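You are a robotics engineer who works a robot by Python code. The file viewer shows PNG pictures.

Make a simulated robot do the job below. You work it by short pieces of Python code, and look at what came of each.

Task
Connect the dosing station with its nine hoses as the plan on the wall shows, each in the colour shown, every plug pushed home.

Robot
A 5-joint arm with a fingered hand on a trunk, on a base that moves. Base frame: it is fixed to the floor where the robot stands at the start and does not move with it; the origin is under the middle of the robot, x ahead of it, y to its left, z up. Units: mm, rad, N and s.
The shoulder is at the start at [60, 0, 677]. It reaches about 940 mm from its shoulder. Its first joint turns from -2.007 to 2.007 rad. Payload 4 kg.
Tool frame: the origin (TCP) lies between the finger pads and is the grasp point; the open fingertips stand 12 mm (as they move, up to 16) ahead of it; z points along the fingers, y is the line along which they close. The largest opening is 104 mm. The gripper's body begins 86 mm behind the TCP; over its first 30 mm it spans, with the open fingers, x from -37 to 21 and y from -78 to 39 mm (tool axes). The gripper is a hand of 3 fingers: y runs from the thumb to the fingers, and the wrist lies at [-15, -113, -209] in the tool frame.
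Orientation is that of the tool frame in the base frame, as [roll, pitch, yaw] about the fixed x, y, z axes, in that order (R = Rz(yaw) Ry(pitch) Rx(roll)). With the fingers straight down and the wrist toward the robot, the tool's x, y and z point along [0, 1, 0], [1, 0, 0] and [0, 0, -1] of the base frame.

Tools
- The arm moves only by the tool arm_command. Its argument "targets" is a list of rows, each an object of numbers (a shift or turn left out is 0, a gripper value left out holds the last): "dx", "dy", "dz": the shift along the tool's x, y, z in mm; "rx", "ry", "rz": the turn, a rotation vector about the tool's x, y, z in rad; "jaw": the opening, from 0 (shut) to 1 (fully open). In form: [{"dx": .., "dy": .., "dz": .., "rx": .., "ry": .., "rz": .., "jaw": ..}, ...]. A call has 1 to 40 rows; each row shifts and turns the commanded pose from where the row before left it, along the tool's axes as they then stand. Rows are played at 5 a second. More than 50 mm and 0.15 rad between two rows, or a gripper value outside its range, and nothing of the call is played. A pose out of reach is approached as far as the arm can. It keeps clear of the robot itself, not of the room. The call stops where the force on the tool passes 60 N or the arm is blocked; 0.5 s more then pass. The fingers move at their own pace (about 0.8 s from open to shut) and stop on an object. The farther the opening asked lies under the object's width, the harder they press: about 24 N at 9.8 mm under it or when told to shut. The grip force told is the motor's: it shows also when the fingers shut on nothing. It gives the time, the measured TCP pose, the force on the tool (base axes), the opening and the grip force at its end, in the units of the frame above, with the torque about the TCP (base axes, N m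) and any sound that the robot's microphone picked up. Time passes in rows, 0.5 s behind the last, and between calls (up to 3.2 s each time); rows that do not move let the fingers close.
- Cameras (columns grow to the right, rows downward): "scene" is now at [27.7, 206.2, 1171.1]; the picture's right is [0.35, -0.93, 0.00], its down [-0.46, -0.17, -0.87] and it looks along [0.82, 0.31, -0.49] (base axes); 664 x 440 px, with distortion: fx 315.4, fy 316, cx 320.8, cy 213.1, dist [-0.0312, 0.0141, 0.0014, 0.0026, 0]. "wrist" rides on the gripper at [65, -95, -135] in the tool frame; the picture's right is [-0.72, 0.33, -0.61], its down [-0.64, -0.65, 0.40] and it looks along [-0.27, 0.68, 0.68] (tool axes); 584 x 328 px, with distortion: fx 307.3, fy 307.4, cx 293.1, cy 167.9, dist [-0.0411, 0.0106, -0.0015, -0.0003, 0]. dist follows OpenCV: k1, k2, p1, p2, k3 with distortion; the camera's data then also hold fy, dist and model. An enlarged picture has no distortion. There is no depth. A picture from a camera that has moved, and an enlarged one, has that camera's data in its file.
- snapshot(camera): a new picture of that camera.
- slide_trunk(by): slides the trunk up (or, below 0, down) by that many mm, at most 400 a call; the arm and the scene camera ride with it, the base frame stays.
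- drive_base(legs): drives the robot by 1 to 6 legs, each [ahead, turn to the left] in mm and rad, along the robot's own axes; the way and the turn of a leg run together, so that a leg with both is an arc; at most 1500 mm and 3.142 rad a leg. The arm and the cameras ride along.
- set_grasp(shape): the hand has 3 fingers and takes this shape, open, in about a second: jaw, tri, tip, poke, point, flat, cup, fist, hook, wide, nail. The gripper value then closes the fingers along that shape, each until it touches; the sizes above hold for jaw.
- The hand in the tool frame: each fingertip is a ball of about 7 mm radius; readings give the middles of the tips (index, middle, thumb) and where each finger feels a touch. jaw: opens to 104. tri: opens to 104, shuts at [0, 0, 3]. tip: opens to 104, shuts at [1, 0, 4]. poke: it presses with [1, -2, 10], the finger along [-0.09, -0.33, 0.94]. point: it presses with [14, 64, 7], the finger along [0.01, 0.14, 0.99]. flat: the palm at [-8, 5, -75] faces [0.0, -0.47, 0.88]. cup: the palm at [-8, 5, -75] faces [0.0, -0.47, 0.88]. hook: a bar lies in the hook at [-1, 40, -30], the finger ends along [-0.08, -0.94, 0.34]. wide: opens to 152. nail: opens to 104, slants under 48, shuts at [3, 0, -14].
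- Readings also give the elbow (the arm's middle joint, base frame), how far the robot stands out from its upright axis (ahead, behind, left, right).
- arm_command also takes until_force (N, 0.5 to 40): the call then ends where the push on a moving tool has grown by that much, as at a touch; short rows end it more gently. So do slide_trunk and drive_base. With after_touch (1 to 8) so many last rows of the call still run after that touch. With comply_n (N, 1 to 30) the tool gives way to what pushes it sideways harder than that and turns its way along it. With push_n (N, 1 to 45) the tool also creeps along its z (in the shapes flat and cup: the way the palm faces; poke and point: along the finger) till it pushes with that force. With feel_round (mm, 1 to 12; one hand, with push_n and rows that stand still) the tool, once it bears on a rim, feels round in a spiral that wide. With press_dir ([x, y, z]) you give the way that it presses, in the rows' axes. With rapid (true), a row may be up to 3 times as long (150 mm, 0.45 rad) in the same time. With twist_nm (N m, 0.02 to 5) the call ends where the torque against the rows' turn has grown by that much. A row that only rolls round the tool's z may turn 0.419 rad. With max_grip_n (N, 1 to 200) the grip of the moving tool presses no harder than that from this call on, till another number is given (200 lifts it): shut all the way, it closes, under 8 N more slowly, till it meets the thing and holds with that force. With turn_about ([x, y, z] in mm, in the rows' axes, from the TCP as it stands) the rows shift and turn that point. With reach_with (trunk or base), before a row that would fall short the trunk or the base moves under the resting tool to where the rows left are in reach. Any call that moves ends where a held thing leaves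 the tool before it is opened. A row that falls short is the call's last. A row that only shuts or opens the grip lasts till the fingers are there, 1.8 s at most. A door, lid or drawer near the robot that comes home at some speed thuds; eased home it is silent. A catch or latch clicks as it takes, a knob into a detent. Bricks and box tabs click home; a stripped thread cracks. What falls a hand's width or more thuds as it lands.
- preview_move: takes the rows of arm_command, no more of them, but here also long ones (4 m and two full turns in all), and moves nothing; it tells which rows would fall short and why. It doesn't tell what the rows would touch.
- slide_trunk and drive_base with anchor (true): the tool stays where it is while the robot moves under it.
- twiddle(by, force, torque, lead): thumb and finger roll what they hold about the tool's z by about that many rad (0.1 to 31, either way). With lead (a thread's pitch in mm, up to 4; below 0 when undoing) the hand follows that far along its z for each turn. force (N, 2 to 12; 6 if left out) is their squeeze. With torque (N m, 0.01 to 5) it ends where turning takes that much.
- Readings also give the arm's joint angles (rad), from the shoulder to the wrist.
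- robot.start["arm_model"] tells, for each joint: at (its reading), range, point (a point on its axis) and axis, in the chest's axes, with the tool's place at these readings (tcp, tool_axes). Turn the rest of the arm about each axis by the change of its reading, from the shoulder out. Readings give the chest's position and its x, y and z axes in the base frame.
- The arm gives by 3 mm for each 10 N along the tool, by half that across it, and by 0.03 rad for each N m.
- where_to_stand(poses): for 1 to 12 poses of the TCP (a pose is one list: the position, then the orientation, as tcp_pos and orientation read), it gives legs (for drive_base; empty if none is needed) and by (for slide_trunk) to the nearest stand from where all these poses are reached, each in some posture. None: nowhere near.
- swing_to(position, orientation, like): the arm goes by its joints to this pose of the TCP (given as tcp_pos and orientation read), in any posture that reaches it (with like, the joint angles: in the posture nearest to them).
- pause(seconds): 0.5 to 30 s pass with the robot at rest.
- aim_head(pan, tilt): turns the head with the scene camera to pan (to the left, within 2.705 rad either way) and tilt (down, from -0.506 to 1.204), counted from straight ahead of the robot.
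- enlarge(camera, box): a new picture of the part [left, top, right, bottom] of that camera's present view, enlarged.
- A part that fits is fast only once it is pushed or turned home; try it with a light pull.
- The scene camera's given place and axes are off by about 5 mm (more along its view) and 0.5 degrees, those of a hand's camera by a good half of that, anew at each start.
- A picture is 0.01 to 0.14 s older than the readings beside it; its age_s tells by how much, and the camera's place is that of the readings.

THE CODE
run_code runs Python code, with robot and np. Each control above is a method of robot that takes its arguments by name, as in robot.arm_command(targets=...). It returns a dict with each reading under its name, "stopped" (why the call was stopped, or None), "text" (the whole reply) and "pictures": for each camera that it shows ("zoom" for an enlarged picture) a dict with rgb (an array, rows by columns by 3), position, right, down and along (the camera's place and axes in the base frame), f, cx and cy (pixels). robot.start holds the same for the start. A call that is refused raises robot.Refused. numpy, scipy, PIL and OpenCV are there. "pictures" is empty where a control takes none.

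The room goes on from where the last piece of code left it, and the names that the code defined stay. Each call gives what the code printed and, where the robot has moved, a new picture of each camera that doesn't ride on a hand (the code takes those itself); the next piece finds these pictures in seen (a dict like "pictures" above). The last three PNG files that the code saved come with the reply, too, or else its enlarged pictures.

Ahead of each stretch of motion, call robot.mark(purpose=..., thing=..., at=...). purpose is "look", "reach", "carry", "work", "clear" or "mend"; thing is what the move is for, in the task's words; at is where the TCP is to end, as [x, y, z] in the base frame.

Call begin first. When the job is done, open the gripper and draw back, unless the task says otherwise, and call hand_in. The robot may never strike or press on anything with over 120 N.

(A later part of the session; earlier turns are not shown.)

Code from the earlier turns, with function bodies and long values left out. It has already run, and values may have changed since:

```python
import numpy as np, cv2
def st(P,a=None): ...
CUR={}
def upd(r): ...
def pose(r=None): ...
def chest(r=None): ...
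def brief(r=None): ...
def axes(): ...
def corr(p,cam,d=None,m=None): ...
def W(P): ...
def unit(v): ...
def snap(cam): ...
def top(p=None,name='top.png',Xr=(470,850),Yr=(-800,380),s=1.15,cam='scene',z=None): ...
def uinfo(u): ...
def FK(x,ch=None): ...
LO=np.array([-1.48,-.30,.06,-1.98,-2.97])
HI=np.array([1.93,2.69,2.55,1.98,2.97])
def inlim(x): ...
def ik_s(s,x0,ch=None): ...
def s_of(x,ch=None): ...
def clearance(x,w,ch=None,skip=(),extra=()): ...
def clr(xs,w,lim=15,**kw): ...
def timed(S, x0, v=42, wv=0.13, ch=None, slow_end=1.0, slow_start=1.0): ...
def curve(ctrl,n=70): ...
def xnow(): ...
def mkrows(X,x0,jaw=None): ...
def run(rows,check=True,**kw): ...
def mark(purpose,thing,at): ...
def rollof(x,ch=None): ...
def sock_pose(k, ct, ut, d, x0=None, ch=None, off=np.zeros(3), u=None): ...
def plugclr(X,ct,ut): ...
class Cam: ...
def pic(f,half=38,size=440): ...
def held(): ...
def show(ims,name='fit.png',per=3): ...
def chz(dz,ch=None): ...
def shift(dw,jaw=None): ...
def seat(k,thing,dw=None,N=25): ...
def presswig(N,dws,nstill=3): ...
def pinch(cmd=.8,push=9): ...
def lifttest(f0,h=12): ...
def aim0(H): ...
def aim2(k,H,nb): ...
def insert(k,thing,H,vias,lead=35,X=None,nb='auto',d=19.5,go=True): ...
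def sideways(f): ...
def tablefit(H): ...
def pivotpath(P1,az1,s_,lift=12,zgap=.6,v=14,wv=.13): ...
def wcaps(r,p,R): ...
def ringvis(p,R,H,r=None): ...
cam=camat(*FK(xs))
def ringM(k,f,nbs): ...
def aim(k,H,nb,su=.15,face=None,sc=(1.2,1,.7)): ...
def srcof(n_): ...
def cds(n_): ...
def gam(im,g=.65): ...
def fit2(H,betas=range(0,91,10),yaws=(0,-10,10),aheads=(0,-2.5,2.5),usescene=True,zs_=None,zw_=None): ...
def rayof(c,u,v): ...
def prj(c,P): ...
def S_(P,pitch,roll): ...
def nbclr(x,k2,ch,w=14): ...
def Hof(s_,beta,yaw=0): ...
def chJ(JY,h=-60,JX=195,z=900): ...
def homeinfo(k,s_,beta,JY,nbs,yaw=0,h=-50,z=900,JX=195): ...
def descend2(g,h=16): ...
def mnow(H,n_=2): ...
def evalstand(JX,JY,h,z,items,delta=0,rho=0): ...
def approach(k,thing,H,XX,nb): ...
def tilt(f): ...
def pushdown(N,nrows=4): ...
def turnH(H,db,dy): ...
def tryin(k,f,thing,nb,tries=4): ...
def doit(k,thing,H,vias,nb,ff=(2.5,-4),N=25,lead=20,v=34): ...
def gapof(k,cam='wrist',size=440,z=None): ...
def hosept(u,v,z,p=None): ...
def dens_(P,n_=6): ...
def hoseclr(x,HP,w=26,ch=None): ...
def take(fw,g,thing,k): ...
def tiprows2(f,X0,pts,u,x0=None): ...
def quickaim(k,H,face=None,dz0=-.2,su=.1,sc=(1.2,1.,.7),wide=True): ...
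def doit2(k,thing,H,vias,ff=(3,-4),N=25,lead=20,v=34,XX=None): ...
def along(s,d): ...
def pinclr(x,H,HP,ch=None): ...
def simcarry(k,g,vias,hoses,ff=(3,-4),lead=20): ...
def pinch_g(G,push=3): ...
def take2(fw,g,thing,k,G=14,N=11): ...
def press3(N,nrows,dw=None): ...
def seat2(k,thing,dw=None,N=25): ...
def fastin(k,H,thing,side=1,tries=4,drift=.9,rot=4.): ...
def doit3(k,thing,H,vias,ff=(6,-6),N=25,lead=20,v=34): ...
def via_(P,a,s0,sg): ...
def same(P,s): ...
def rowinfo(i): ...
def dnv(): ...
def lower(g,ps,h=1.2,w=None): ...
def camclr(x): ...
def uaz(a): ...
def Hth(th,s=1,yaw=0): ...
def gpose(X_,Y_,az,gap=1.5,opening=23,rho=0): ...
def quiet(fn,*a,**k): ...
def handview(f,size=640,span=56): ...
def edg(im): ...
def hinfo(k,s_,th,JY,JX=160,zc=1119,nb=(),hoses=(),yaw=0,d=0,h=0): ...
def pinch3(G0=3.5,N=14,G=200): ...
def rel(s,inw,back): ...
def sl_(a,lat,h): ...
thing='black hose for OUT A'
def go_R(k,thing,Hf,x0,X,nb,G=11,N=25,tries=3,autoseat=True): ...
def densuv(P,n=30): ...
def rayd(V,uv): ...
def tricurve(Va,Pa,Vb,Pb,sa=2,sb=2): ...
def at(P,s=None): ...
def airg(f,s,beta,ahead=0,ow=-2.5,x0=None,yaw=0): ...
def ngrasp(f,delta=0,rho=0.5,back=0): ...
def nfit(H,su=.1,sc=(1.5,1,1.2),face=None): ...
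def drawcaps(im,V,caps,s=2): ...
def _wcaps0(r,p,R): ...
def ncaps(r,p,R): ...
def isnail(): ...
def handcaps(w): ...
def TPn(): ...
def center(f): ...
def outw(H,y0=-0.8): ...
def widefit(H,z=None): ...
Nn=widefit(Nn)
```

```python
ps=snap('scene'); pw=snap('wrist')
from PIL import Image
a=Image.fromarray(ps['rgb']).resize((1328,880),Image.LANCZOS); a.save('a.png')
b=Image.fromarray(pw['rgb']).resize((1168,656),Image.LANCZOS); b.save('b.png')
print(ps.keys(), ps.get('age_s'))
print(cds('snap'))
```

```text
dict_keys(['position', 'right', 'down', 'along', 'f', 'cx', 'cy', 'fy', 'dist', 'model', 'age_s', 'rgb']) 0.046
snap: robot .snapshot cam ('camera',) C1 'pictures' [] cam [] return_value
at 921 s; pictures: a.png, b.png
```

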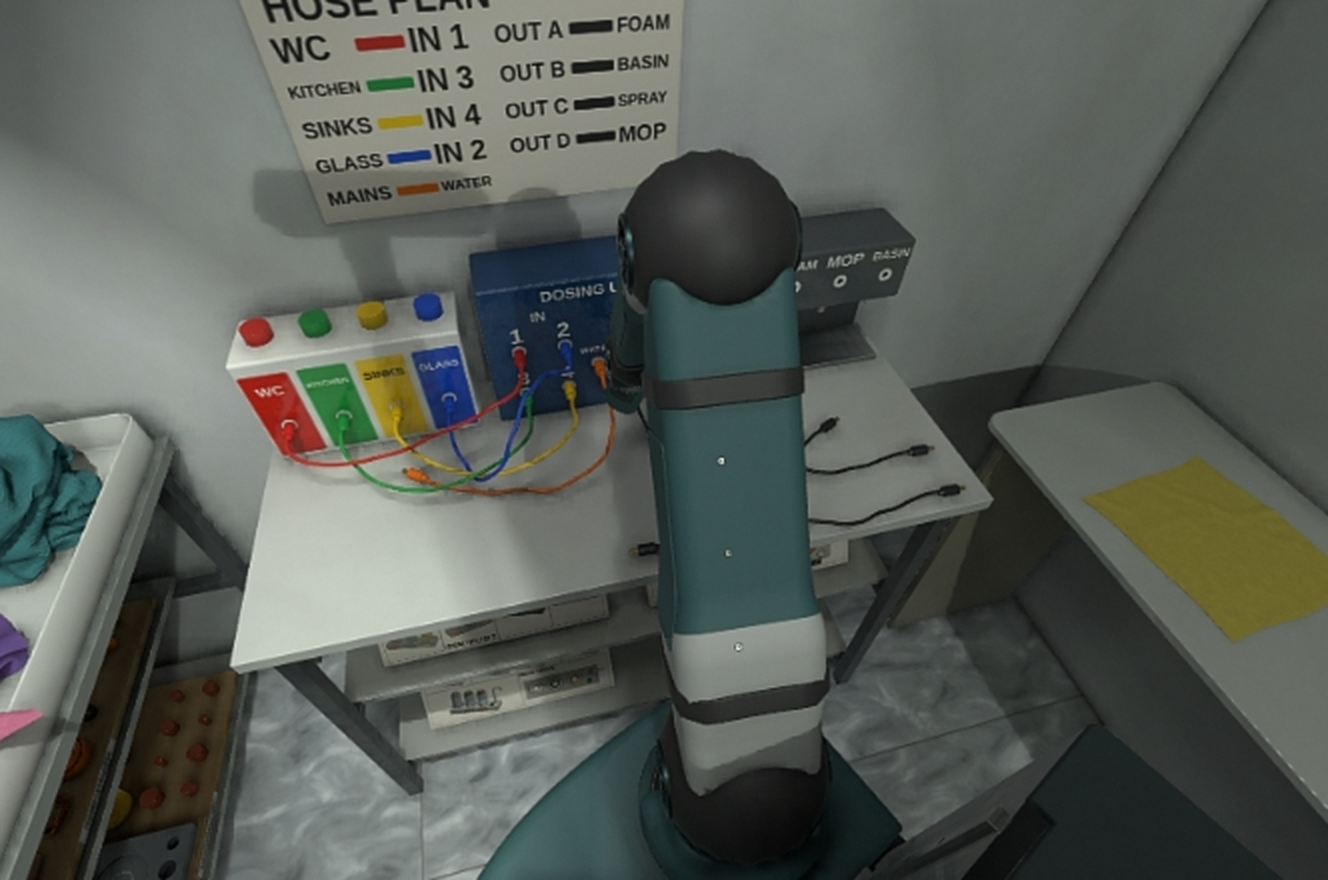

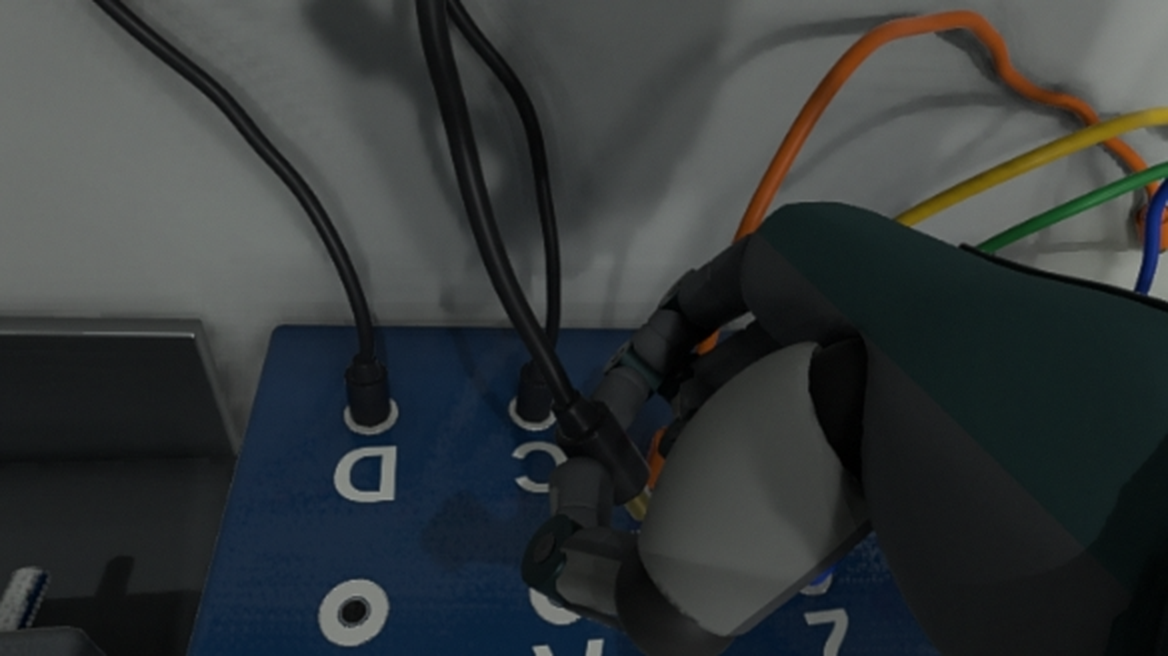

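```python
print(uinfo(Nn['u']), st(Nn['c']))
ch=chest()
for b in (14.5,20,25,30,35,40,45):
    H=turnH(Nn,b-14.5,0)
    xs,e=sock_pose('A',H['ct'],H['ut'],0,xnow())
    c=clearance(xs,11,skip=())
    print(b,xs.round(2),round(e,2),'roll',round(rollof(xs)),{k:(round(float(v[0]),1),str(v[1])) for k,v in c.items() if v[0]<25})
print(cds('handcaps')); print(cds('clearance'))
```

```text
az 39.4 el 21.1 [ 728.84  -260.306  964.932]
14.5 [ 0.46  0.87  1.15  0.97 -1.86] 0.0 roll 39 {'unit': (-12.2, 'wrist'), 'plug WATER': (20.3, 'prox')}
20 [ 0.45  0.82  1.26  0.84 -1.92] 0.0 roll 41 {'unit': (-4.3, 'wrist'), 'plug WATER': (18.9, 'prox')}
25 [ 0.45  0.77  1.35  0.72 -1.98] 0.0 roll 42 {'unit': (-2.3, 'tprox'), 'plug WATER': (17.6, 'prox')}
30 [ 0.45  0.74  1.44  0.61 -2.04] 0.0 roll 44 {'unit': (-2.3, 'tprox'), 'plug WATER': (16.2, 'prox')}
35 [ 0.45  0.71  1.51  0.51 -2.11] 0.0 roll 46 {'unit': (-2.2, 'tprox'), 'plug WATER': (15.1, 'prox')}
40 [ 0.45  0.68  1.58  0.4  -2.18] 0.0 roll 48 {'unit': (-2.2, 'tprox'), 'plug WATER': (14.2, 'prox')}
45 [ 0.45  0.66  1.64  0.3  -2.26] 0.0 roll 51 {'unit': (-2.1, 'tprox'), 'plug WATER': (13.3, 'prox')}
handcaps: _handTip w C1 =>C; isnail C0 pop_jump_if_ C return_value np .array =>A; w 2 / 6.5 + =>yt; A 3 yt -13.6 build_list3 C1 =>t; A 4 yt 14 + 0.25 yt 13 - * - -22.5 build_list3 C1 =>d; A 6 yt 27 + 0.5 yt 13 - * - -41.0 build_list3 C1 =>pp; A build_list0 (10, 30, -68.0) list_extend C1 =>m; 'tip' t, t 7.0 build_tuple4 'dist' t, d + 2 / d 7.8 build_tuple4 'mid' d, pp 8.5 build_tuple4 'prox' pp, m 9.5 build_tuple4 'm1' A build_list0 (-6, 30, -68.0) list_extend C1 A build_list0 (-8, 22, -36.0) list_extend C1 9.5 build_tuple4 'm2' A build_list0 (-8, 22, -36.0) list_extend C1 A build_list0 (-8.5, 2, -35.0) list_extend C1 8.0 build_tuple4 build_list6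 =>N; A 2.5 yt unary_negati 1 - -14.8 build_list3 C1 =>t; A 0.5 yt unary_negati 25 - 0.2 yt 13 - * + -16.0 build_list3 C1 =>ip; A build_list0 (-1, -45, -48.0) list_extend C1 =>m; N 'ttip' t, t 8.3 build_tuple4 'tdist' t, ip + 2 / ip 9.5 build_tuple4 'tprox' ip, m 11.0 build_tuple4 'thenar' A build_list0 (-1, -41, -56.0) list_extend C1 A build_list0 (0, -35, -90.0) list_extend C1 18.0 build_tuple4 build_list4 += =>N; N, C get_iter c swap build_list0 swap get_iter for_iter =>c; c 0 [] ('palm', 'wrist', 'cam', 'brk') contains_op pop_jump_if_ jump_backwar c list_append jump_backwar end_for swap =>c; + return_value swap swap =>c; reraise 


clearance: ch copy pop_jump_if_ chest C0 =>ch; FK x, ch C2 unpack_seque =>p, R; fkf x C1 unpack_seque =>_, e; =>wr; ch 0 [] ch 1 [] e @ + =>e; ch 0 [] ch 1 [] wr @ + =>wr; handcaps w C1 get_iter n a b r swap build_list0 swap get_iter for_iter unpack_seque =>n, a; =>b, r; n, p R, a @ + p, R b @ + r build_tuple4 list_append jump_backwar end_for swap =>r; =>b; =>a; =>n; 'fore' e, wr 52.0 build_tuple4 build_list1 + list extra C1 + =>caps; np .linspace 0 1 9 C3 None None build_slice2 None build_tuple2 [] =>t; st np .vstack caps get_iter n a b r swap build_list0 swap get_iter for_iter unpack_seque =>n, a; =>b, r; a, b a - t * + list_append jump_backwar end_for swap =>r; =>b; =>a; =>n; C1 C1 =>P; np .repeat caps get_iter c swap build_list0 swap get_iter for_iter =>c; c 3 [] list_append jump_backwar end_for swap =>c; 9 C2 =>rr; np .repeat caps get_iter c swap build_list0 swap get_iter for_iter =>c; c 0 [] list_append jump_backwar end_for swap =>c; 9 C2 =>nm; build_map0 =>out; envboxes C0 .items C0 get_iter for_iter unpack_seque =>k; unpack_seque =>lo; =>hi; np .maximum np .array lo C1 P - P np .array hi C1 - C2 =>q; np .linalg .norm np .maximum q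 0 C2 1 ('axis',) C2 np .minimum q .max 1 C1 0 C2 + rr - =>d; np .where np .isin nm skip C2 1000.0 d C3 =>d; d .min C0 nm d .argmin C0 [] build_tuple2 out k =>; jump_backwar end_for DONE get_iter for_iter =>k; st SOCK k [] C1 =>S; S 0 [] P None None build_slice2 0 build_tuple2 [] - =>ax; np .hypot P None None build_slice2 1 build_tuple2 [] S 1 [] - P None None build_slice2 2 build_tuple2 [] S 2 [] - C2 =>r; np .minimum np .hypot np .maximum ax 24 - 0 C2 np .maximum r 8.4 - 0 C2 C2 np .hypot np .maximum ax 34 - 0 C2 np .maximum r 5 - 0 C2 C2 C2 rr - =>d; d .min C0 nm d .argmin C0 [] build_tuple2 out 'plug ' k + =>; jump_backwar end_for out return_value swap swap =>r; =>b; =>a; =>n; reraise swap swap =>r; =>b; =>a; =>n; reraise swap swap =>c; reraise swap swap =>c; reraise
at 921 s; pictures: none, as the robot has not moved
```

```python
mark('carry',thing,pose()[0])
upd(robot.pause(seconds=2.0))
Nn=nfit(Nn,su=.25); print(outw(Nn),Nn['frac'],uinfo(Nn['u'])); brief()
show([pic(Nn)])
```

```text
in hand [  1.03  -1.49 -15.76] beta 14.6 yaw -4.8 az 39.4 el 21.1 inl [89] 0.96
out -1.41 ahead 1.95 beta 14.6 yaw -4.8 0.956989247311828 az 39.4 el 21.1
t 922.6 stop None tcp [722.4, 315.7, 958.5] st [ 742.3 -265.5  958.5] ori [-1.913, 0.386, -1.41] F [0.3, -0.3, 0.3] M [-0.01, -0.02, 0.0] w 11.2 gf 10.5 q [ 0.468  0.487  2.058 -0.089 -2.506] chest [219.6, -81.6, 1117.9]
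at 923 s; pictures: scene, fit.png
```

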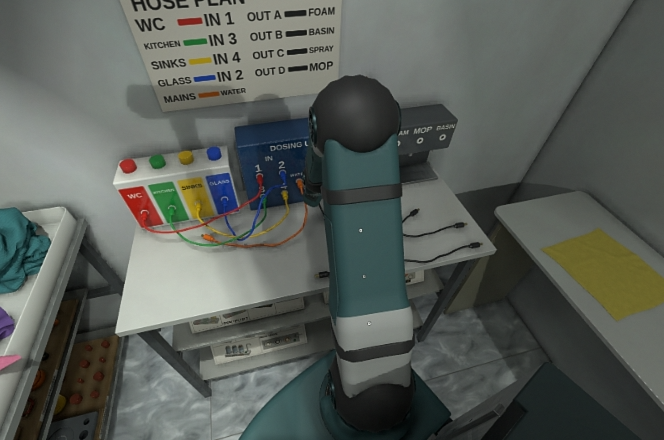

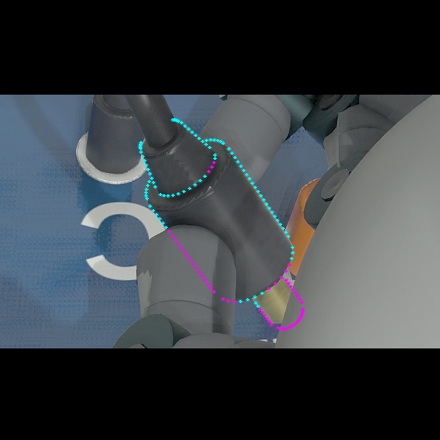

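```python
A_=np.array(axes()); print(A_.round(3))
p,R=pose()
def sv(v): return (A_@v).round(2)
print('x',sv(R[:,0]),'y',sv(R[:,1]),'z',sv(R[:,2]))
for b in (0,15,30,45,60):
    H=turnH(Nn,b-14.6,0); print(b,uinfo(R@H['ut']))
for b in (15,30,40,50):
    H=turnH(Nn,b-14.6,0)
    xs,e=sock_pose('A',H['ct'],H['ut'],17.5,xnow())
    p_,R_=FK(xs); print(b,xs.round(2),'s',s_of(xs).round(2),'y',sv(R_[:,1]),'z',sv(R_[:,2]),'du/db',sv(R_@(turnH(H,1,0)['ut']-H['ut'])*57.3))
print(s_of(xnow()))
print(cds('s_of')); print(cds('rollof')); print(cds('inlim'))
```

```text
[[ 0.728  0.686  0.   ]
 [-0.686  0.728  0.   ]
 [ 0.     0.     1.   ]]
x [-0.52 -0.77 -0.38] y [-0.08  0.48 -0.87] z [ 0.85 -0.42 -0.31]
0 az 54.2 el 26.6
15 az 39.1 el 20.8
30 az 25.1 el 14.1
45 az 11.8 el 6.8
60 az -1.3 el -0.4
15 [ 0.46  0.81  1.26  0.91 -1.87] s [757.14 345.44 952.99   2.99  -1.87] y [-0.08  0.77 -0.63] z [ 0.26 -0.59 -0.76] du/db [-0.01 -0.63 -0.77]
30 [ 0.46  0.69  1.52  0.58 -2.04] s [759.5  348.31 954.77   2.79  -2.04] y [-0.08  0.72 -0.69] z [ 0.5  -0.57 -0.65] du/db [-0.01 -0.69 -0.72]
40 [ 0.46  0.64  1.66  0.37 -2.18] s [760.67 350.19 956.4    2.66  -2.18] y [-0.08  0.66 -0.74] z [ 0.64 -0.54 -0.55] du/db [-0.01 -0.75 -0.66]
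50 [ 0.46  0.61  1.77  0.17 -2.34] s [761.42 352.04 958.26   2.55  -2.34] y [-0.08  0.58 -0.81] z [ 0.76 -0.49 -0.43] du/db [-0.01 -0.81 -0.58]
[721.948 315.342 958.637   2.455  -2.506]
s_of: np .r_ FK x, ch C2 0 [] x 1 4 binary_slice .sum C0 x 4 [] build_tuple3 [] return_value 


rollof: FK x, ch C2 1 [] =>R; st R None None build_slice2 1 build_tuple2 [] C1 =>y; np .degrees np .arctan2 y 2 [] unary_negati abs y 1 [] C1 C2 C1 return_value 


inlim: bool x LO > x HI < & .all C0 C1 return_value
at 923 s; pictures: none, as the robot has not moved
```

```python
print(LO,HI)
s0=s_of(xnow())
def uvec(az,el): 
    az,el=np.radians([az,el]); return A_.T@np.array([np.cos(el)*np.cos(az),np.cos(el)*np.sin(az),np.sin(el)])
for pit in (2.3,2.45,2.55):
  for j7 in (-2.5,-2.65,-2.8,-2.95):
    s=s0.copy(); s[3]=pit; s[4]=j7
    x=ik_s(s,xnow()); p_,R_=FK(x)
    o=[]
    for un in (uvec(33,32),uvec(25,43),uvec(15,52)):
        t=R_.T@un; o.append(round(float(np.degrees(np.arctan2(t[2],abs(t[0]))))))
    print(pit,j7,x.round(2),inlim(x),'roll',round(rollof(x)),'beq',o,'u45',uinfo(R_@turnH(Nn,30,0)['ut']),clr([x],11,20))
for b in (45,50,55,60,65):
    H=turnH(Nn,b-14.6,0)
    xs,e=sock_pose('A',H['ct'],H['ut'],0,xnow())
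    c=clearance(xs,11)
    print(b,xs.round(2),round(e,2),'roll',round(rollof(xs)),{k:(round(float(v[0]),1),str(v[1])) for k,v in c.items() if v[0]<25})
print(Nn['ut'])
```

```text
[-1.48 -0.3   0.06 -1.98 -2.97] [1.93 2.69 2.55 1.98 2.97]
2.3 -2.5 [ 0.47  0.51  2.14 -0.35 -2.5 ] True roll 62 beq [20, 22, 23] u45 az 12.3 el 15.6 {}
2.3 -2.65 [ 0.47  0.51  2.15 -0.36 -2.65] True roll 68 beq [26, 28, 31] u45 az 19.3 el 13.4 {}
2.3 -2.8 [ 0.48  0.52  2.16 -0.38 -2.8 ] True roll 74 beq [32, 35, 40] u45 az 25.8 el 10.4 {}
2.3 -2.95 [ 0.49  0.52  2.17 -0.39 -2.95] True roll 81 beq [39, 44, 50] u45 az 31.9 el 6.8 {}
2.45 -2.5 [ 0.47  0.49  2.06 -0.1  -2.5 ] True roll 61 beq [15, 15, 15] u45 az 11.8 el 7.4 {}
2.45 -2.65 [ 0.47  0.49  2.07 -0.11 -2.65] True roll 67 beq [20, 21, 22] u45 az 18.7 el 5.5 {}
2.45 -2.8 [ 0.48  0.49  2.08 -0.12 -2.8 ] True roll 73 beq [27, 28, 30] u45 az 25.3 el 3.0 {}
2.45 -2.95 [ 0.49  0.49  2.09 -0.13 -2.95] True roll 80 beq [34, 37, 41] u45 az 31.6 el -0.0 {}
2.55 -2.5 [ 0.47  0.49  1.99  0.07 -2.5 ] True roll 60 beq [11, 10, 8] u45 az 11.7 el 1.9 {}
2.55 -2.65 [ 0.47  0.49  2.01  0.06 -2.65] True roll 66 beq [16, 16, 15] u45 az 18.6 el 0.3 {}
2.55 -2.8 [ 0.48  0.48  2.02  0.05 -2.8 ] True roll 72 beq [22, 23, 23] u45 az 25.3 el -1.9 {}
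2.55 -2.95 [ 0.49  0.48  2.03  0.04 -2.95] True roll 79 beq [29, 31, 33] u45 az 31.7 el -4.6 {}
45 [ 0.45  0.66  1.64  0.3  -2.25] 0.0 roll 51 {'unit': (-2.2, 'tprox'), 'plug WATER': (13.3, 'prox')}
50 [ 0.45  0.65  1.7   0.2  -2.34] 0.0 roll 54 {'unit': (-2.1, 'tprox'), 'plug WATER': (12.7, 'prox')}
55 [ 0.46  0.64  1.75  0.11 -2.43] 0.0 roll 58 {'unit': (-2.1, 'tprox'), 'plug WATER': (13.1, 'prox')}
60 [ 0.46  0.63  1.79  0.03 -2.52] 0.0 roll 62 {'unit': (-2.0, 'tprox'), 'plug WATER': (14.6, 'prox')}
65 [ 0.46  0.63  1.82 -0.05 -2.63] 0.0 roll 67 {'unit': (-2.0, 'tprox'), 'plug WATER': (17.5, 'prox')}
[-0.964 -0.083  0.251]
at 923 s; pictures: none, as the robot has not moved
```

```python
x0=xnow(); s0=s_of(x0)
s1=np.r_[W([752,-264,965]),2.1,-2.88]
X=timed(curve([s0,s1],40),x0,v=30,wv=0.09)
print(len(X),X[-1].round(2),all(inlim(x) for x in X),clr(X,11,25),plugclr(X,Nn['ct'],turnH(Nn,30,0)['ut']))
mark('carry',thing,s1[:3])
r=run(mkrows(X,x0),False)
import time
Nn=widefit(Nn); print(outw(Nn),Nn['frac'],uinfo(Nn['u']),CUR['time'] if 'time' in CUR else CUR.keys())
ims=[pic(Nn)]
for i in range(2):
    upd(robot.pause(seconds=1.5))
    Nn=nfit(turnH(Nn,4,0),su=.25); print(outw(Nn),Nn['frac'],uinfo(Nn['u'])); brief(); ims.append(pic(Nn))
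show(ims)
```

```text
10 [ 0.48  0.6   2.19 -0.69 -2.88] True {} 55.7
t 925.1 stop None tcp [728.2, 323.1, 964.2] st [ 751.6 -264.1  964.2] ori [-1.468, 0.223, -1.036] F [0.0, 0.7, -0.3] M [0.01, 0.01, -0.02] w 11.2 gf 11.1 q [ 0.48   0.597  2.197 -0.696 -2.882] chest [219.6, -81.6, 1117.9]
  > touch: [[3.4, 7.2, -13.7], -, [2.4, -9.6, -15.0]]
   wide [  1.4  -1.4 -15.6] out -1.56 ahead 1.21 beta 28.5 yaw -6.0 0.93
out -1.56 ahead 1.21 beta 28.5 yaw -6.0 0.9326923076923077 az 47.7 el 20.3 dict_keys(['stopped', 'text', 't', 'tcp_pos', 'orientation', 'force', 'wrist_torque', 'width', 'gripper_force', 'shape', 'fingertips', 'touch', 'joint angles', 'elbow', "joints allow a turn about the tool's z of", 'trunk travel left (down, up)', 'robot x, y, heading', 'stands out', 'chest position', 'chest axes', 'head pan, tilt'])
in hand [  1.7   -1.57 -15.74] beta 35.6 yaw -4.9 az 40.2 el 18.9 inl [100] 0.92
out -1.55 ahead 0.88 beta 35.6 yaw -4.9 0.9174311926605505 az 40.2 el 18.9
t 927.5 stop None tcp [728.1, 323.1, 964.3] st [ 751.5 -264.   964.3] ori [-1.469, 0.226, -1.038] F [0.0, -0.7, -0.6] M [0.04, -0.01, -0.02] w 10.8 gf 11.0 q [ 0.48   0.597  2.197 -0.695 -2.878] chest [219.6, -81.6, 1117.9]
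in hand [  1.64  -1.86 -15.53] beta 39.1 yaw -4.2 az 36.6 el 18.1 inl [99] 0.90
out -1.32 ahead 1.35 beta 39.1 yaw -4.2 0.9 az 36.6 el 18.1
t 929.8 stop None tcp [728.1, 323.2, 964.3] st [ 751.6 -264.   964.3] ori [-1.469, 0.226, -1.038] F [0.2, 0.3, 0.7] M [0.03, 0.01, -0.01] w 11.0 gf 10.3 q [ 0.48   0.597  2.197 -0.695 -2.878] chest [219.6, -81.6, 1117.9]
at 931 s; pictures: scene, fit.png
```

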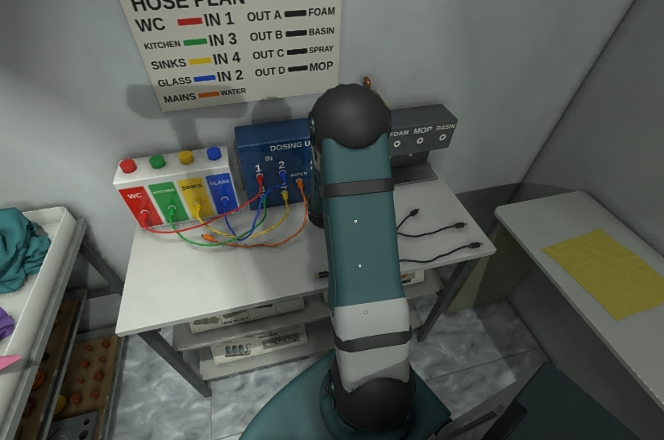

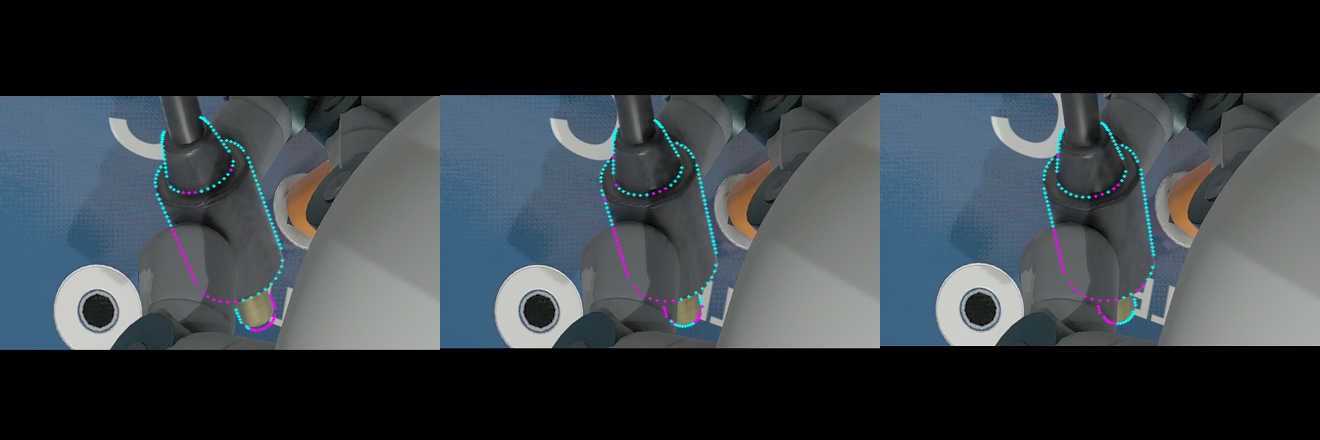

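```python
pw=snap('wrist')
Image.fromarray(gam(pw['rgb'])).resize((1168,656),Image.LANCZOS).save('b.png') if not isinstance(gam(pw['rgb']),Image.Image) else gam(pw['rgb']).resize((1168,656)).save('b.png')
z=robot.enlarge(camera='scene',box=[270,190,470,400])['pictures']['zoom']
im=gam(z['rgb']); im=im if isinstance(im,Image.Image) else Image.fromarray(im); print(im.size); im.resize((im.size[0]*2,im.size[1]*2),Image.LANCZOS).save('a.png')
Nn=nfit(Nn,su=.2); print(outw(Nn),uinfo(Nn['u']))
```

```text
(664, 441)
in hand [  1.62  -1.93 -15.6 ] beta 40.4 yaw -4.4 az 35.3 el 18.1 inl [98] 0.91
out -1.38 ahead 1.38 beta 40.4 yaw -4.4 az 35.3 el 18.1
at 931 s; pictures: b.png, a.png
```

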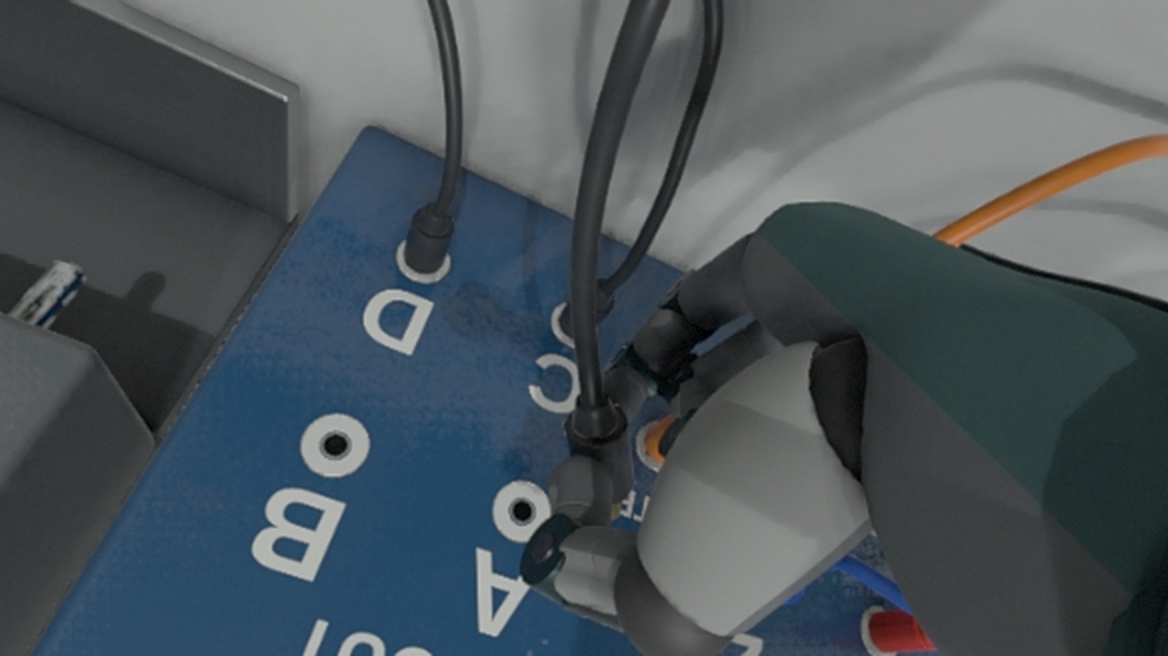

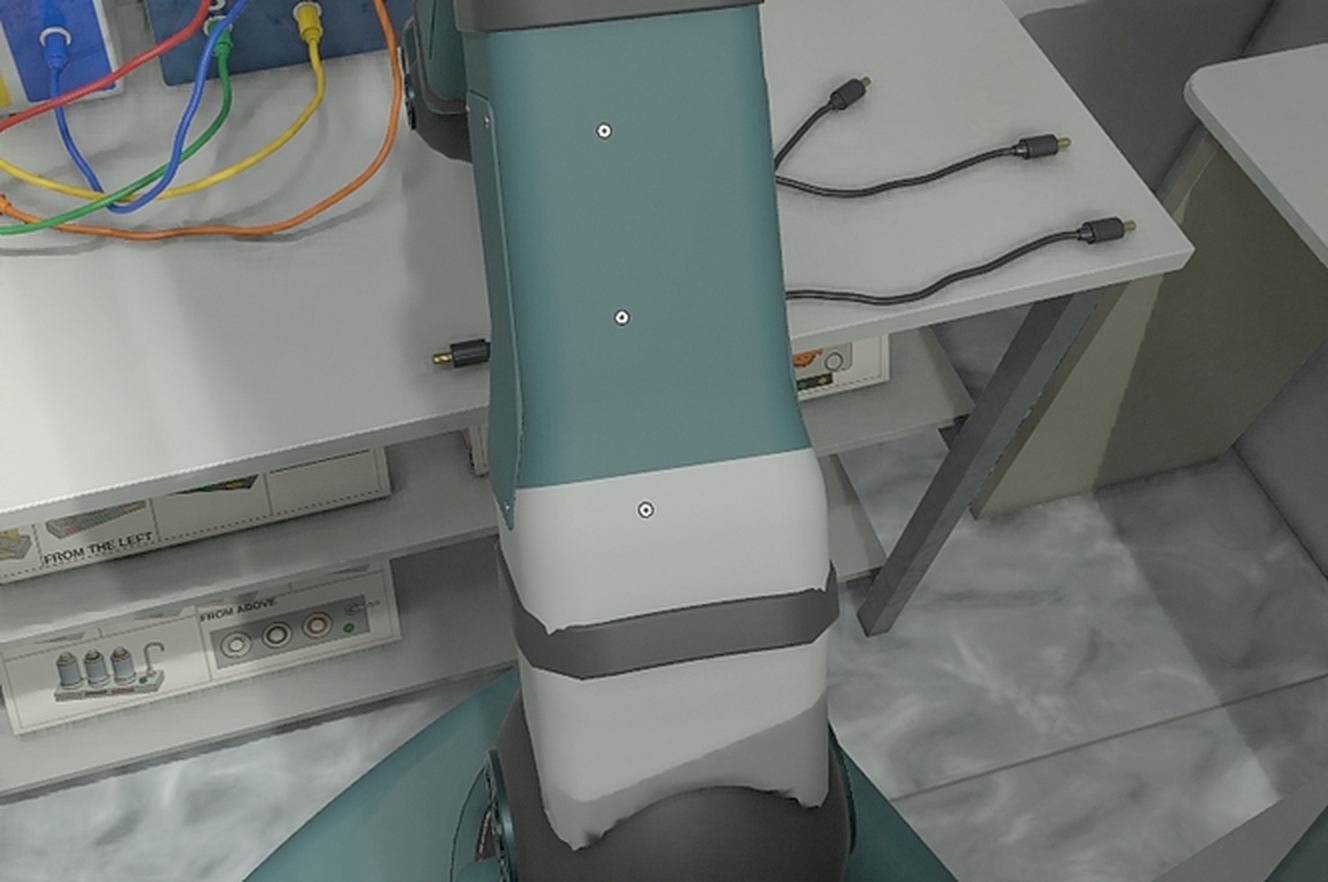

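```python
p,R=pose()
print('x',sv(R[:,0]),'y',sv(R[:,1]),'z',sv(R[:,2]), CUR['trunk travel left (down, up)'], CUR['elbow'], st(np.array(CUR['elbow'])))
cam=Cam(corr(pw,'wrist'))
print([m for m in dir(cam) if not m.startswith('_')])
for (u,v,wpx) in [(296,190,11.5),(292,130,13),(300,70,16),(322,5,19.5)]:
    d=rayof(cam,u,v); dep=307.3*6.5/wpx
    print(st(cam.C+d/np.dot(d,pw['along'])*dep).round(0))
def beq(x,un,ch=None):
    t=FK(x,ch)[1].T@un; return round(float(np.degrees(np.arctan2(t[2],-t[0])))),round(float(np.hypot(t[0],t[2])),2)
Z_=np.array([0,0,1.])
for P in ([660,-270,1150],[600,-270,1280],[560,-270,1380],[600,-270,1380],[560,110,1370]):
    for pit in (1.7,1.9,2.1):
        s=np.r_[W(P),pit,-2.88]; x=ik_s(s,xnow())
        print(P,pit,x.round(2),inlim(x),round(np.linalg.norm(FK(x)[0]-s[:3]),1),beq(x,Z_),uinfo(FK(x)[1]@Nn['ut']))
```

```text
x [-0.22 -0.95 -0.22] y [ 0.15  0.19 -0.97] z [ 0.97 -0.24  0.1 ] [-632.0, 358.0] [420.2, 111.0, 1378.6] [ 381.982 -207.313 1378.6  ]
Traceback (most recent call last):
  File "code389", line 3, in <module>
    cam=Cam(corr(pw,'wrist'))
AssertionError
at 931 s; pictures: none, as the robot has not moved
```

```python
import cv2
K=np.array([[pw['f'],0,pw['cx']],[0,pw['fy'],pw['cy']],[0,0,1]])
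for (u,v,wpx) in [(296,190,11.5),(292,130,13),(300,70,16),(322,5,19.5)]:
    a,b=cv2.undistortPoints(np.array([[[u,v]]],float),K,np.array(pw['dist'],float))[0,0]
    dep=307.3*6.5/wpx
    print(st(np.array(pw['position'])+dep*(np.array(pw['along'])+a*np.array(pw['right'])+b*np.array(pw['down']))).round(0))
print(st(Nn['c']-22*Nn['u']))
def beq(x,un,ch=None):
    t=FK(x,ch)[1].T@un; return round(float(np.degrees(np.arctan2(t[2],-t[0])))),round(float(np.hypot(t[0],t[2])),2)
Z_=np.array([0,0,1.])
for P in ([660,-270,1150],[600,-270,1280],[560,-270,1380],[600,-270,1380],[560,110,1370]):
    for pit in (1.7,1.9,2.1):
        s=np.r_[W(P),pit,-2.88]; x=ik_s(s,xnow())
        print(P,pit,x.round(2),inlim(x),round(np.linalg.norm(FK(x)[0]-s[:3]),1),beq(x,Z_),uinfo(FK(x)[1]@Nn['ut']))
```

```text
[ 740. -266.  947.]
[ 711. -285.  932.]
[ 677. -296.  930.]
[ 650. -301.  928.]
[ 719.351 -273.903  959.39 ]
[660, -270, 1150] 1.7 [ 0.51  0.12  2.56 -0.98 -2.88] False 0.0 (62, 0.54) az 41.7 el 34.4
[660, -270, 1150] 1.9 [ 0.51 -0.02  2.51 -0.59 -2.88] True 0.0 (50, 0.38) az 36.9 el 26.4
[660, -270, 1150] 2.1 [ 0.51 -0.09  2.42 -0.23 -2.88] True 0.0 (24, 0.24) az 33.7 el 17.9
[600, -270, 1280] 1.7 [ 0.52 -0.43  2.58 -0.45 -2.88] False 0.0 (62, 0.54) az 40.8 el 34.4
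[600, -270, 1280] 1.9 [ 0.52 -0.48  2.47 -0.08 -2.88] False 0.0 (50, 0.38) az 36.0 el 26.4
[600, -270, 1280] 2.1 [ 0.52 -0.47  2.33  0.24 -2.88] False 0.0 (24, 0.24) az 32.8 el 17.9
[560, -270, 1380] 1.7 [ 0.54 -0.68  2.43 -0.05 -2.88] False 0.0 (62, 0.54) az 40.1 el 34.4
[560, -270, 1380] 1.9 [ 0.54 -0.67  2.29  0.28 -2.88] False 0.0 (50, 0.38) az 35.2 el 26.4
[560, -270, 1380] 2.1 [ 0.54 -0.61  2.13  0.58 -2.88] False 0.0 (24, 0.24) az 32.1 el 17.9
[600, -270, 1380] 1.7 [ 0.52 -0.54  2.35 -0.11 -2.88] False 0.0 (62, 0.54) az 40.8 el 34.4
[600, -270, 1380] 1.9 [ 0.52 -0.54  2.22  0.22 -2.88] False 0.0 (50, 0.38) az 36.0 el 26.4
[600, -270, 1380] 2.1 [ 0.52 -0.49  2.06  0.53 -2.88] False 0.0 (24, 0.24) az 32.8 el 17.9
[560, 110, 1370] 1.7 [-0.3  -0.37  2.26 -0.2  -2.88] False 0.0 (62, 0.54) az 87.8 el 34.4
[560, 110, 1370] 1.9 [-0.3  -0.37  2.13  0.14 -2.88] False 0.0 (50, 0.38) az 82.9 el 26.4
[560, 110, 1370] 2.1 [-0.3  -0.34  1.98  0.46 -2.88] False 0.0 (24, 0.24) az 79.8 el 17.9
at 931 s; pictures: none, as the robot has not moved
```

```python
print(cds('chz'))
ch2=chz(160)
s0=s_of(xnow()); s0[2]+=160
ctrl=[s0,np.r_[W([700,-170,1130]),2.0,-2.85],np.r_[W([610,60,1160]),2.0,-2.8],np.r_[W([585,150,1280]),1.97,-2.85],np.r_[W([580,165,1390]),1.95,-2.88]]
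X=timed(curve(ctrl,70),xnow(),v=32,wv=0.1,ch=ch2)
print(len(X),all(inlim(x) for x in X))
for x in X[::2]:
    P=st(FK(x,ch2)[0]); e=np.array([480,P[1]-0.35*np.hypot(P[0]-480,P[2]-825)*min(1,(P[1]+290)/200),825]); d=unit(P-e)
    print(P.round(0),x.round(2),'free',round(np.linalg.norm(P-e)),beq(x,A_.T@unit(d+[0,0,.15]),ch2),beq(x,Z_,ch2))
print(clr(X,11,30,ch=ch2))
for b in (40,50):
    H=turnH(Nn,b-40.4,0)
    xs,e=sock_pose('A',H['ct'],H['ut'],0,xnow(),ch=ch2); print(xs.round(2),inlim(xs),e,clr([xs],11,30,ch=ch2))
```

```text
chz: ch copy pop_jump_if_ chest C0 =>ch; ch 0 [] np .array 0 0 dz build_list3 C1 + ch 1 [] build_tuple2 return_value 


23 True
[ 749. -259. 1125.] [ 0.47  0.59  2.21 -0.71 -2.88] free 403 (62, 0.74) (25, 0.25)
[ 730. -224. 1127.] [ 0.41  0.58  2.29 -0.8  -2.87] free 395 (59, 0.75) (29, 0.27)
[ 703. -168. 1132.] [ 0.31  0.55  2.38 -0.91 -2.85] free 388 (56, 0.75) (33, 0.31)
[ 678. -111. 1138.] [ 0.2   0.52  2.45 -0.97 -2.84] free 388 (53, 0.76) (34, 0.33)
[ 654.  -53. 1145.] [ 0.08  0.49  2.49 -0.98 -2.82] free 386 (52, 0.74) (34, 0.34)
[ 632.    5. 1157.] [-0.05  0.44  2.51 -0.95 -2.81] free 387 (53, 0.71) (33, 0.35)
[ 612.   59. 1180.] [-0.16  0.36  2.5  -0.87 -2.81] free 401 (53, 0.68) (33, 0.35)
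[ 597.  105. 1220.] [-0.25  0.25  2.47 -0.74 -2.83] free 437 (53, 0.65) (35, 0.35)
[ 589.  135. 1274.] [-0.3   0.12  2.42 -0.57 -2.85] free 490 (53, 0.64) (39, 0.35)
[ 583.  154. 1333.] [-0.33 -0.    2.35 -0.39 -2.86] free 549 (53, 0.63) (42, 0.34)
[ 581.  163. 1375.] [-0.35 -0.07  2.29 -0.27 -2.88] free 592 (54, 0.62) (45, 0.34)
[ 580.  165. 1390.] [-0.35 -0.09  2.27 -0.22 -2.88] free 608 (54, 0.62) (45, 0.34)
{}
[ 0.45  1.    1.53  0.13 -2.17] True 1.1368683772161603e-13 {'unit': (-2.3, 'tprox', 0), 'plug WATER': (13.5, 'prox', 0)}
[ 0.45  0.99  1.63 -0.08 -2.33] True 1.1368683772161603e-13 {'unit': (-2.1, 'tprox', 0), 'plug WATER': (12.0, 'prox', 0)}
at 931 s; pictures: none, as the robot has not moved
```

```python
mark('mend',thing,W([580,165,1390]))
r=upd(robot.slide_trunk(by=160)); brief()
x0=xnow(); ctrl[0]=s_of(x0)
X=timed(curve(ctrl,70),x0,v=32,wv=0.1)
assert all(inlim(x) for x in X) and held()
X1=timed(curve([ctrl[0],ctrl[1],np.r_[W([615,50,1170]),2.0,-2.8]],50),x0,v=32,wv=0.1)
assert all(inlim(x) for x in X1)
r=run(mkrows(X1,x0),False)
Nn=widefit(Nn); print(outw(Nn),uinfo(Nn['u']))
ps=snap('scene'); Image.fromarray(ps['rgb']).resize((1328,880),Image.LANCZOS).save('a.png'); show([pic(Nn)])
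```

```text
t 933.9 stop None tcp [726.8, 323.1, 1124.5] st [ 750.6 -263.1 1124.5] ori [-1.468, 0.226, -1.039] F [0.6, -0.7, -0.1] M [0.0, -0.01, -0.01] w 11.1 gf 11.1 q [ 0.478  0.597  2.197 -0.696 -2.878] chest [220.2, -81.4, 1278.5]
t 938.5 stop None tcp [412.5, 455.4, 1169.1] st [ 612.5   48.7 1169.1] ori [-1.381, 0.306, -0.431] F [0.1, -0.4, -1.1] M [0.05, -0.01, 0.01] w 10.4 gf 10.6 q [-0.141  0.389  2.51  -0.894 -2.805] chest [220.2, -81.3, 1278.5]
  > touch: [[3.3, 7.8, -14.5], -, [3.2, -8.6, -12.9]]
   wide [  1.4  -2.5 -15.3] out -1.28 ahead 2.30 beta 47.9 yaw -6.4 0.93
out -1.28 ahead 2.30 beta 47.9 yaw -6.4 az 60.7 el 26.0
at 940 s; pictures: scene, a.png, fit.png
```

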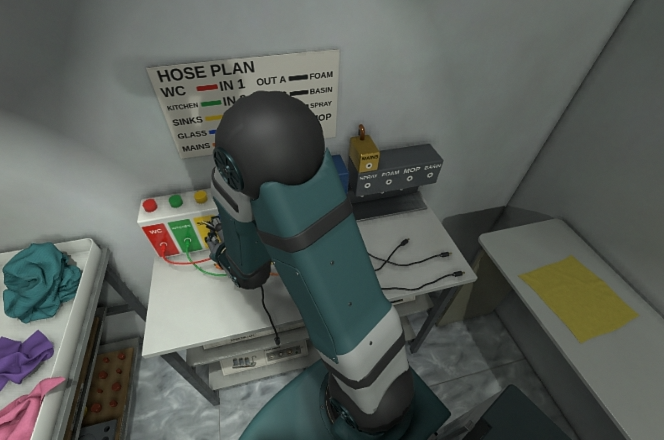

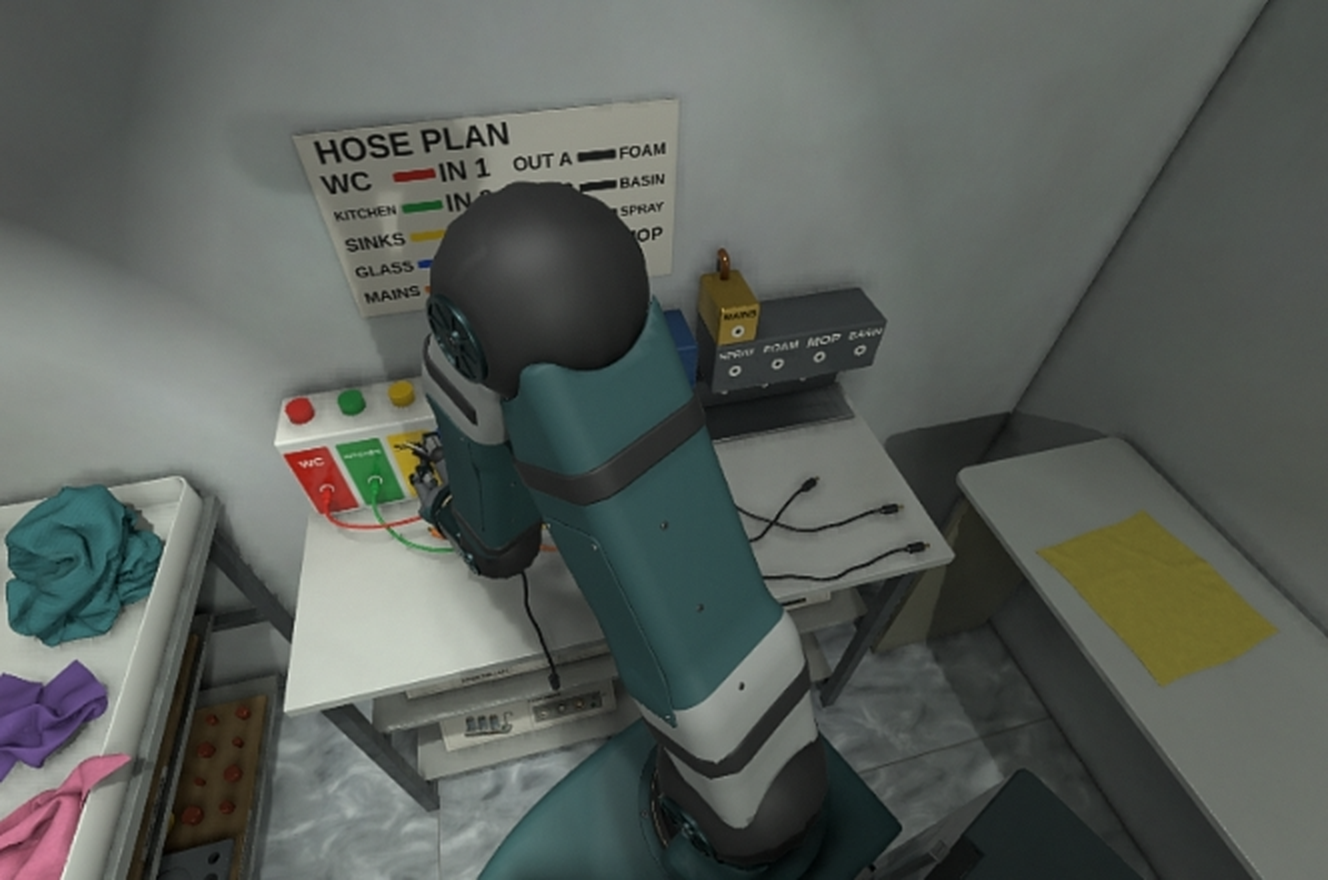

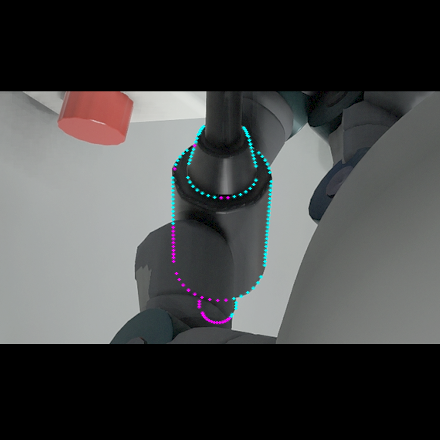

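```python
x0=xnow()
c2=[s_of(x0),np.r_[W([592,120,1250]),2.0,-2.82],np.r_[W([585,150,1385]),1.98,-2.85]]
X=timed(curve(c2,50),x0,v=24,wv=0.1)
assert all(inlim(x) for x in X) and held()
r=run(mkrows(X,x0),False)
Nn=widefit(Nn); print(outw(Nn),uinfo(Nn['u']))
ps=snap('scene'); Image.fromarray(ps['rgb']).resize((1328,880),Image.LANCZOS).save('a.png'); show([pic(Nn)])
```

```text
t 943.8 stop None tcp [324.9, 513.7, 1383.8] st [ 588.7  151.2 1383.8] ori [-1.345, 0.268, -0.218] F [-0.4, 0.7, 0.0] M [0.01, 0.0, -0.02] w 0.0 gf 16.6 q [-0.323 -0.103  2.274 -0.195 -2.85 ] chest [220.3, -81.4, 1278.5]
  > touch: [-, [-6.2, 4.8, -31.3], -]
   wide [  1.2  -2.1 -15.7] out -2.50 ahead 0.25 beta 83.1 yaw 5.0 0.48
out -2.50 ahead 0.25 beta 83.1 yaw 5.0 az 38.8 el 9.4
at 947 s; pictures: scene, a.png, fit.png
```

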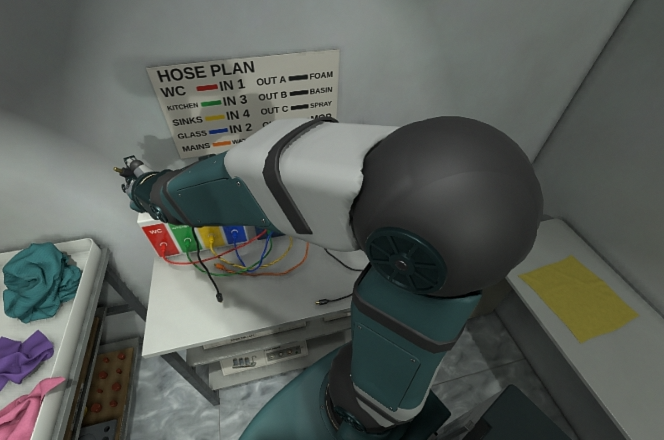

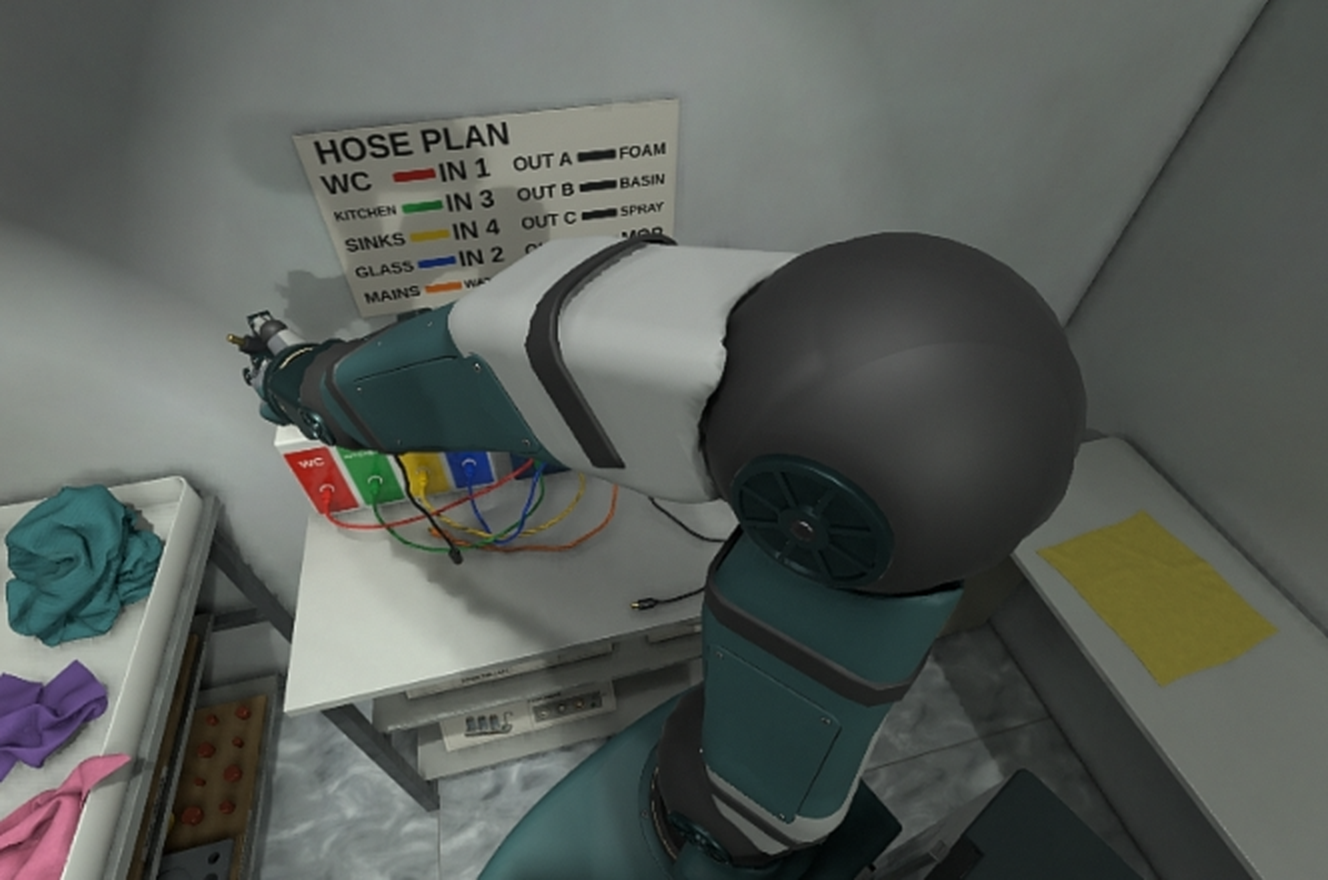

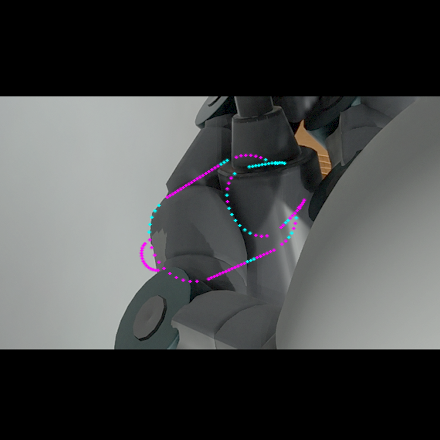

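```python
print(CUR['text'])
p,R=pose()
z=robot.enlarge(camera='wrist',box=[240,130,400,290])['pictures']['zoom']
a=gam(z['rgb']); a=a if isinstance(a,Image.Image) else Image.fromarray(a); a.resize((a.size[0]*2,a.size[1]*2),Image.LANCZOS).save('b.png')
z2=robot.enlarge(camera='scene',box=[80,140,190,213])['pictures']['zoom']
a=gam(z2['rgb']); a=a if isinstance(a,Image.Image) else Image.fromarray(a); a.resize((a.size[0]*2,a.size[1]*2),Image.LANCZOS).save('a.png')
pw=snap('wrist'); Image.fromarray(pw['rgb']).resize((1168,656),Image.LANCZOS).save('c.png')
```

```text
t: 943.8
tcp_pos: [324.9, 513.7, 1383.8]
orientation: [-1.345, 0.268, -0.218]
force: [-0.4, 0.7, 0.0]
wrist_torque: [0.01, 0.0, -0.02]
width: 0.0
gripper_force: 16.6
shape: nail
fingertips: [[5.3, 2.4, -13.6], [-7.5, -2.2, -60.4], [3.0, -7.2, -15.0]]
touch: [-, [-6.2, 4.8, -31.3], -]
joint angles: [-0.323, -0.103, 0.0, 2.274, 0.0, -0.195, -2.85]
elbow: [241.9, -24.7, 1617.7]
joints allow a turn about the tool's z of: [0.0, 0.0]
trunk travel left (down, up): [-792.0, 198.0]
robot x, y, heading: [222.2, -78.9, 1.148]
stands out: [585.0, 286.0, 326.0, 326.0]
chest position: [220.3, -81.4, 1278.5]
chest axes: [[0.4129, 0.9108, 0.0], [-0.9108, 0.4129, -0.0001], [-0.0001, 0.0001, 1.0]]
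head pan, tilt: [-0.637, 0.824]
at 953 s; pictures: b.png, a.png, c.png
```

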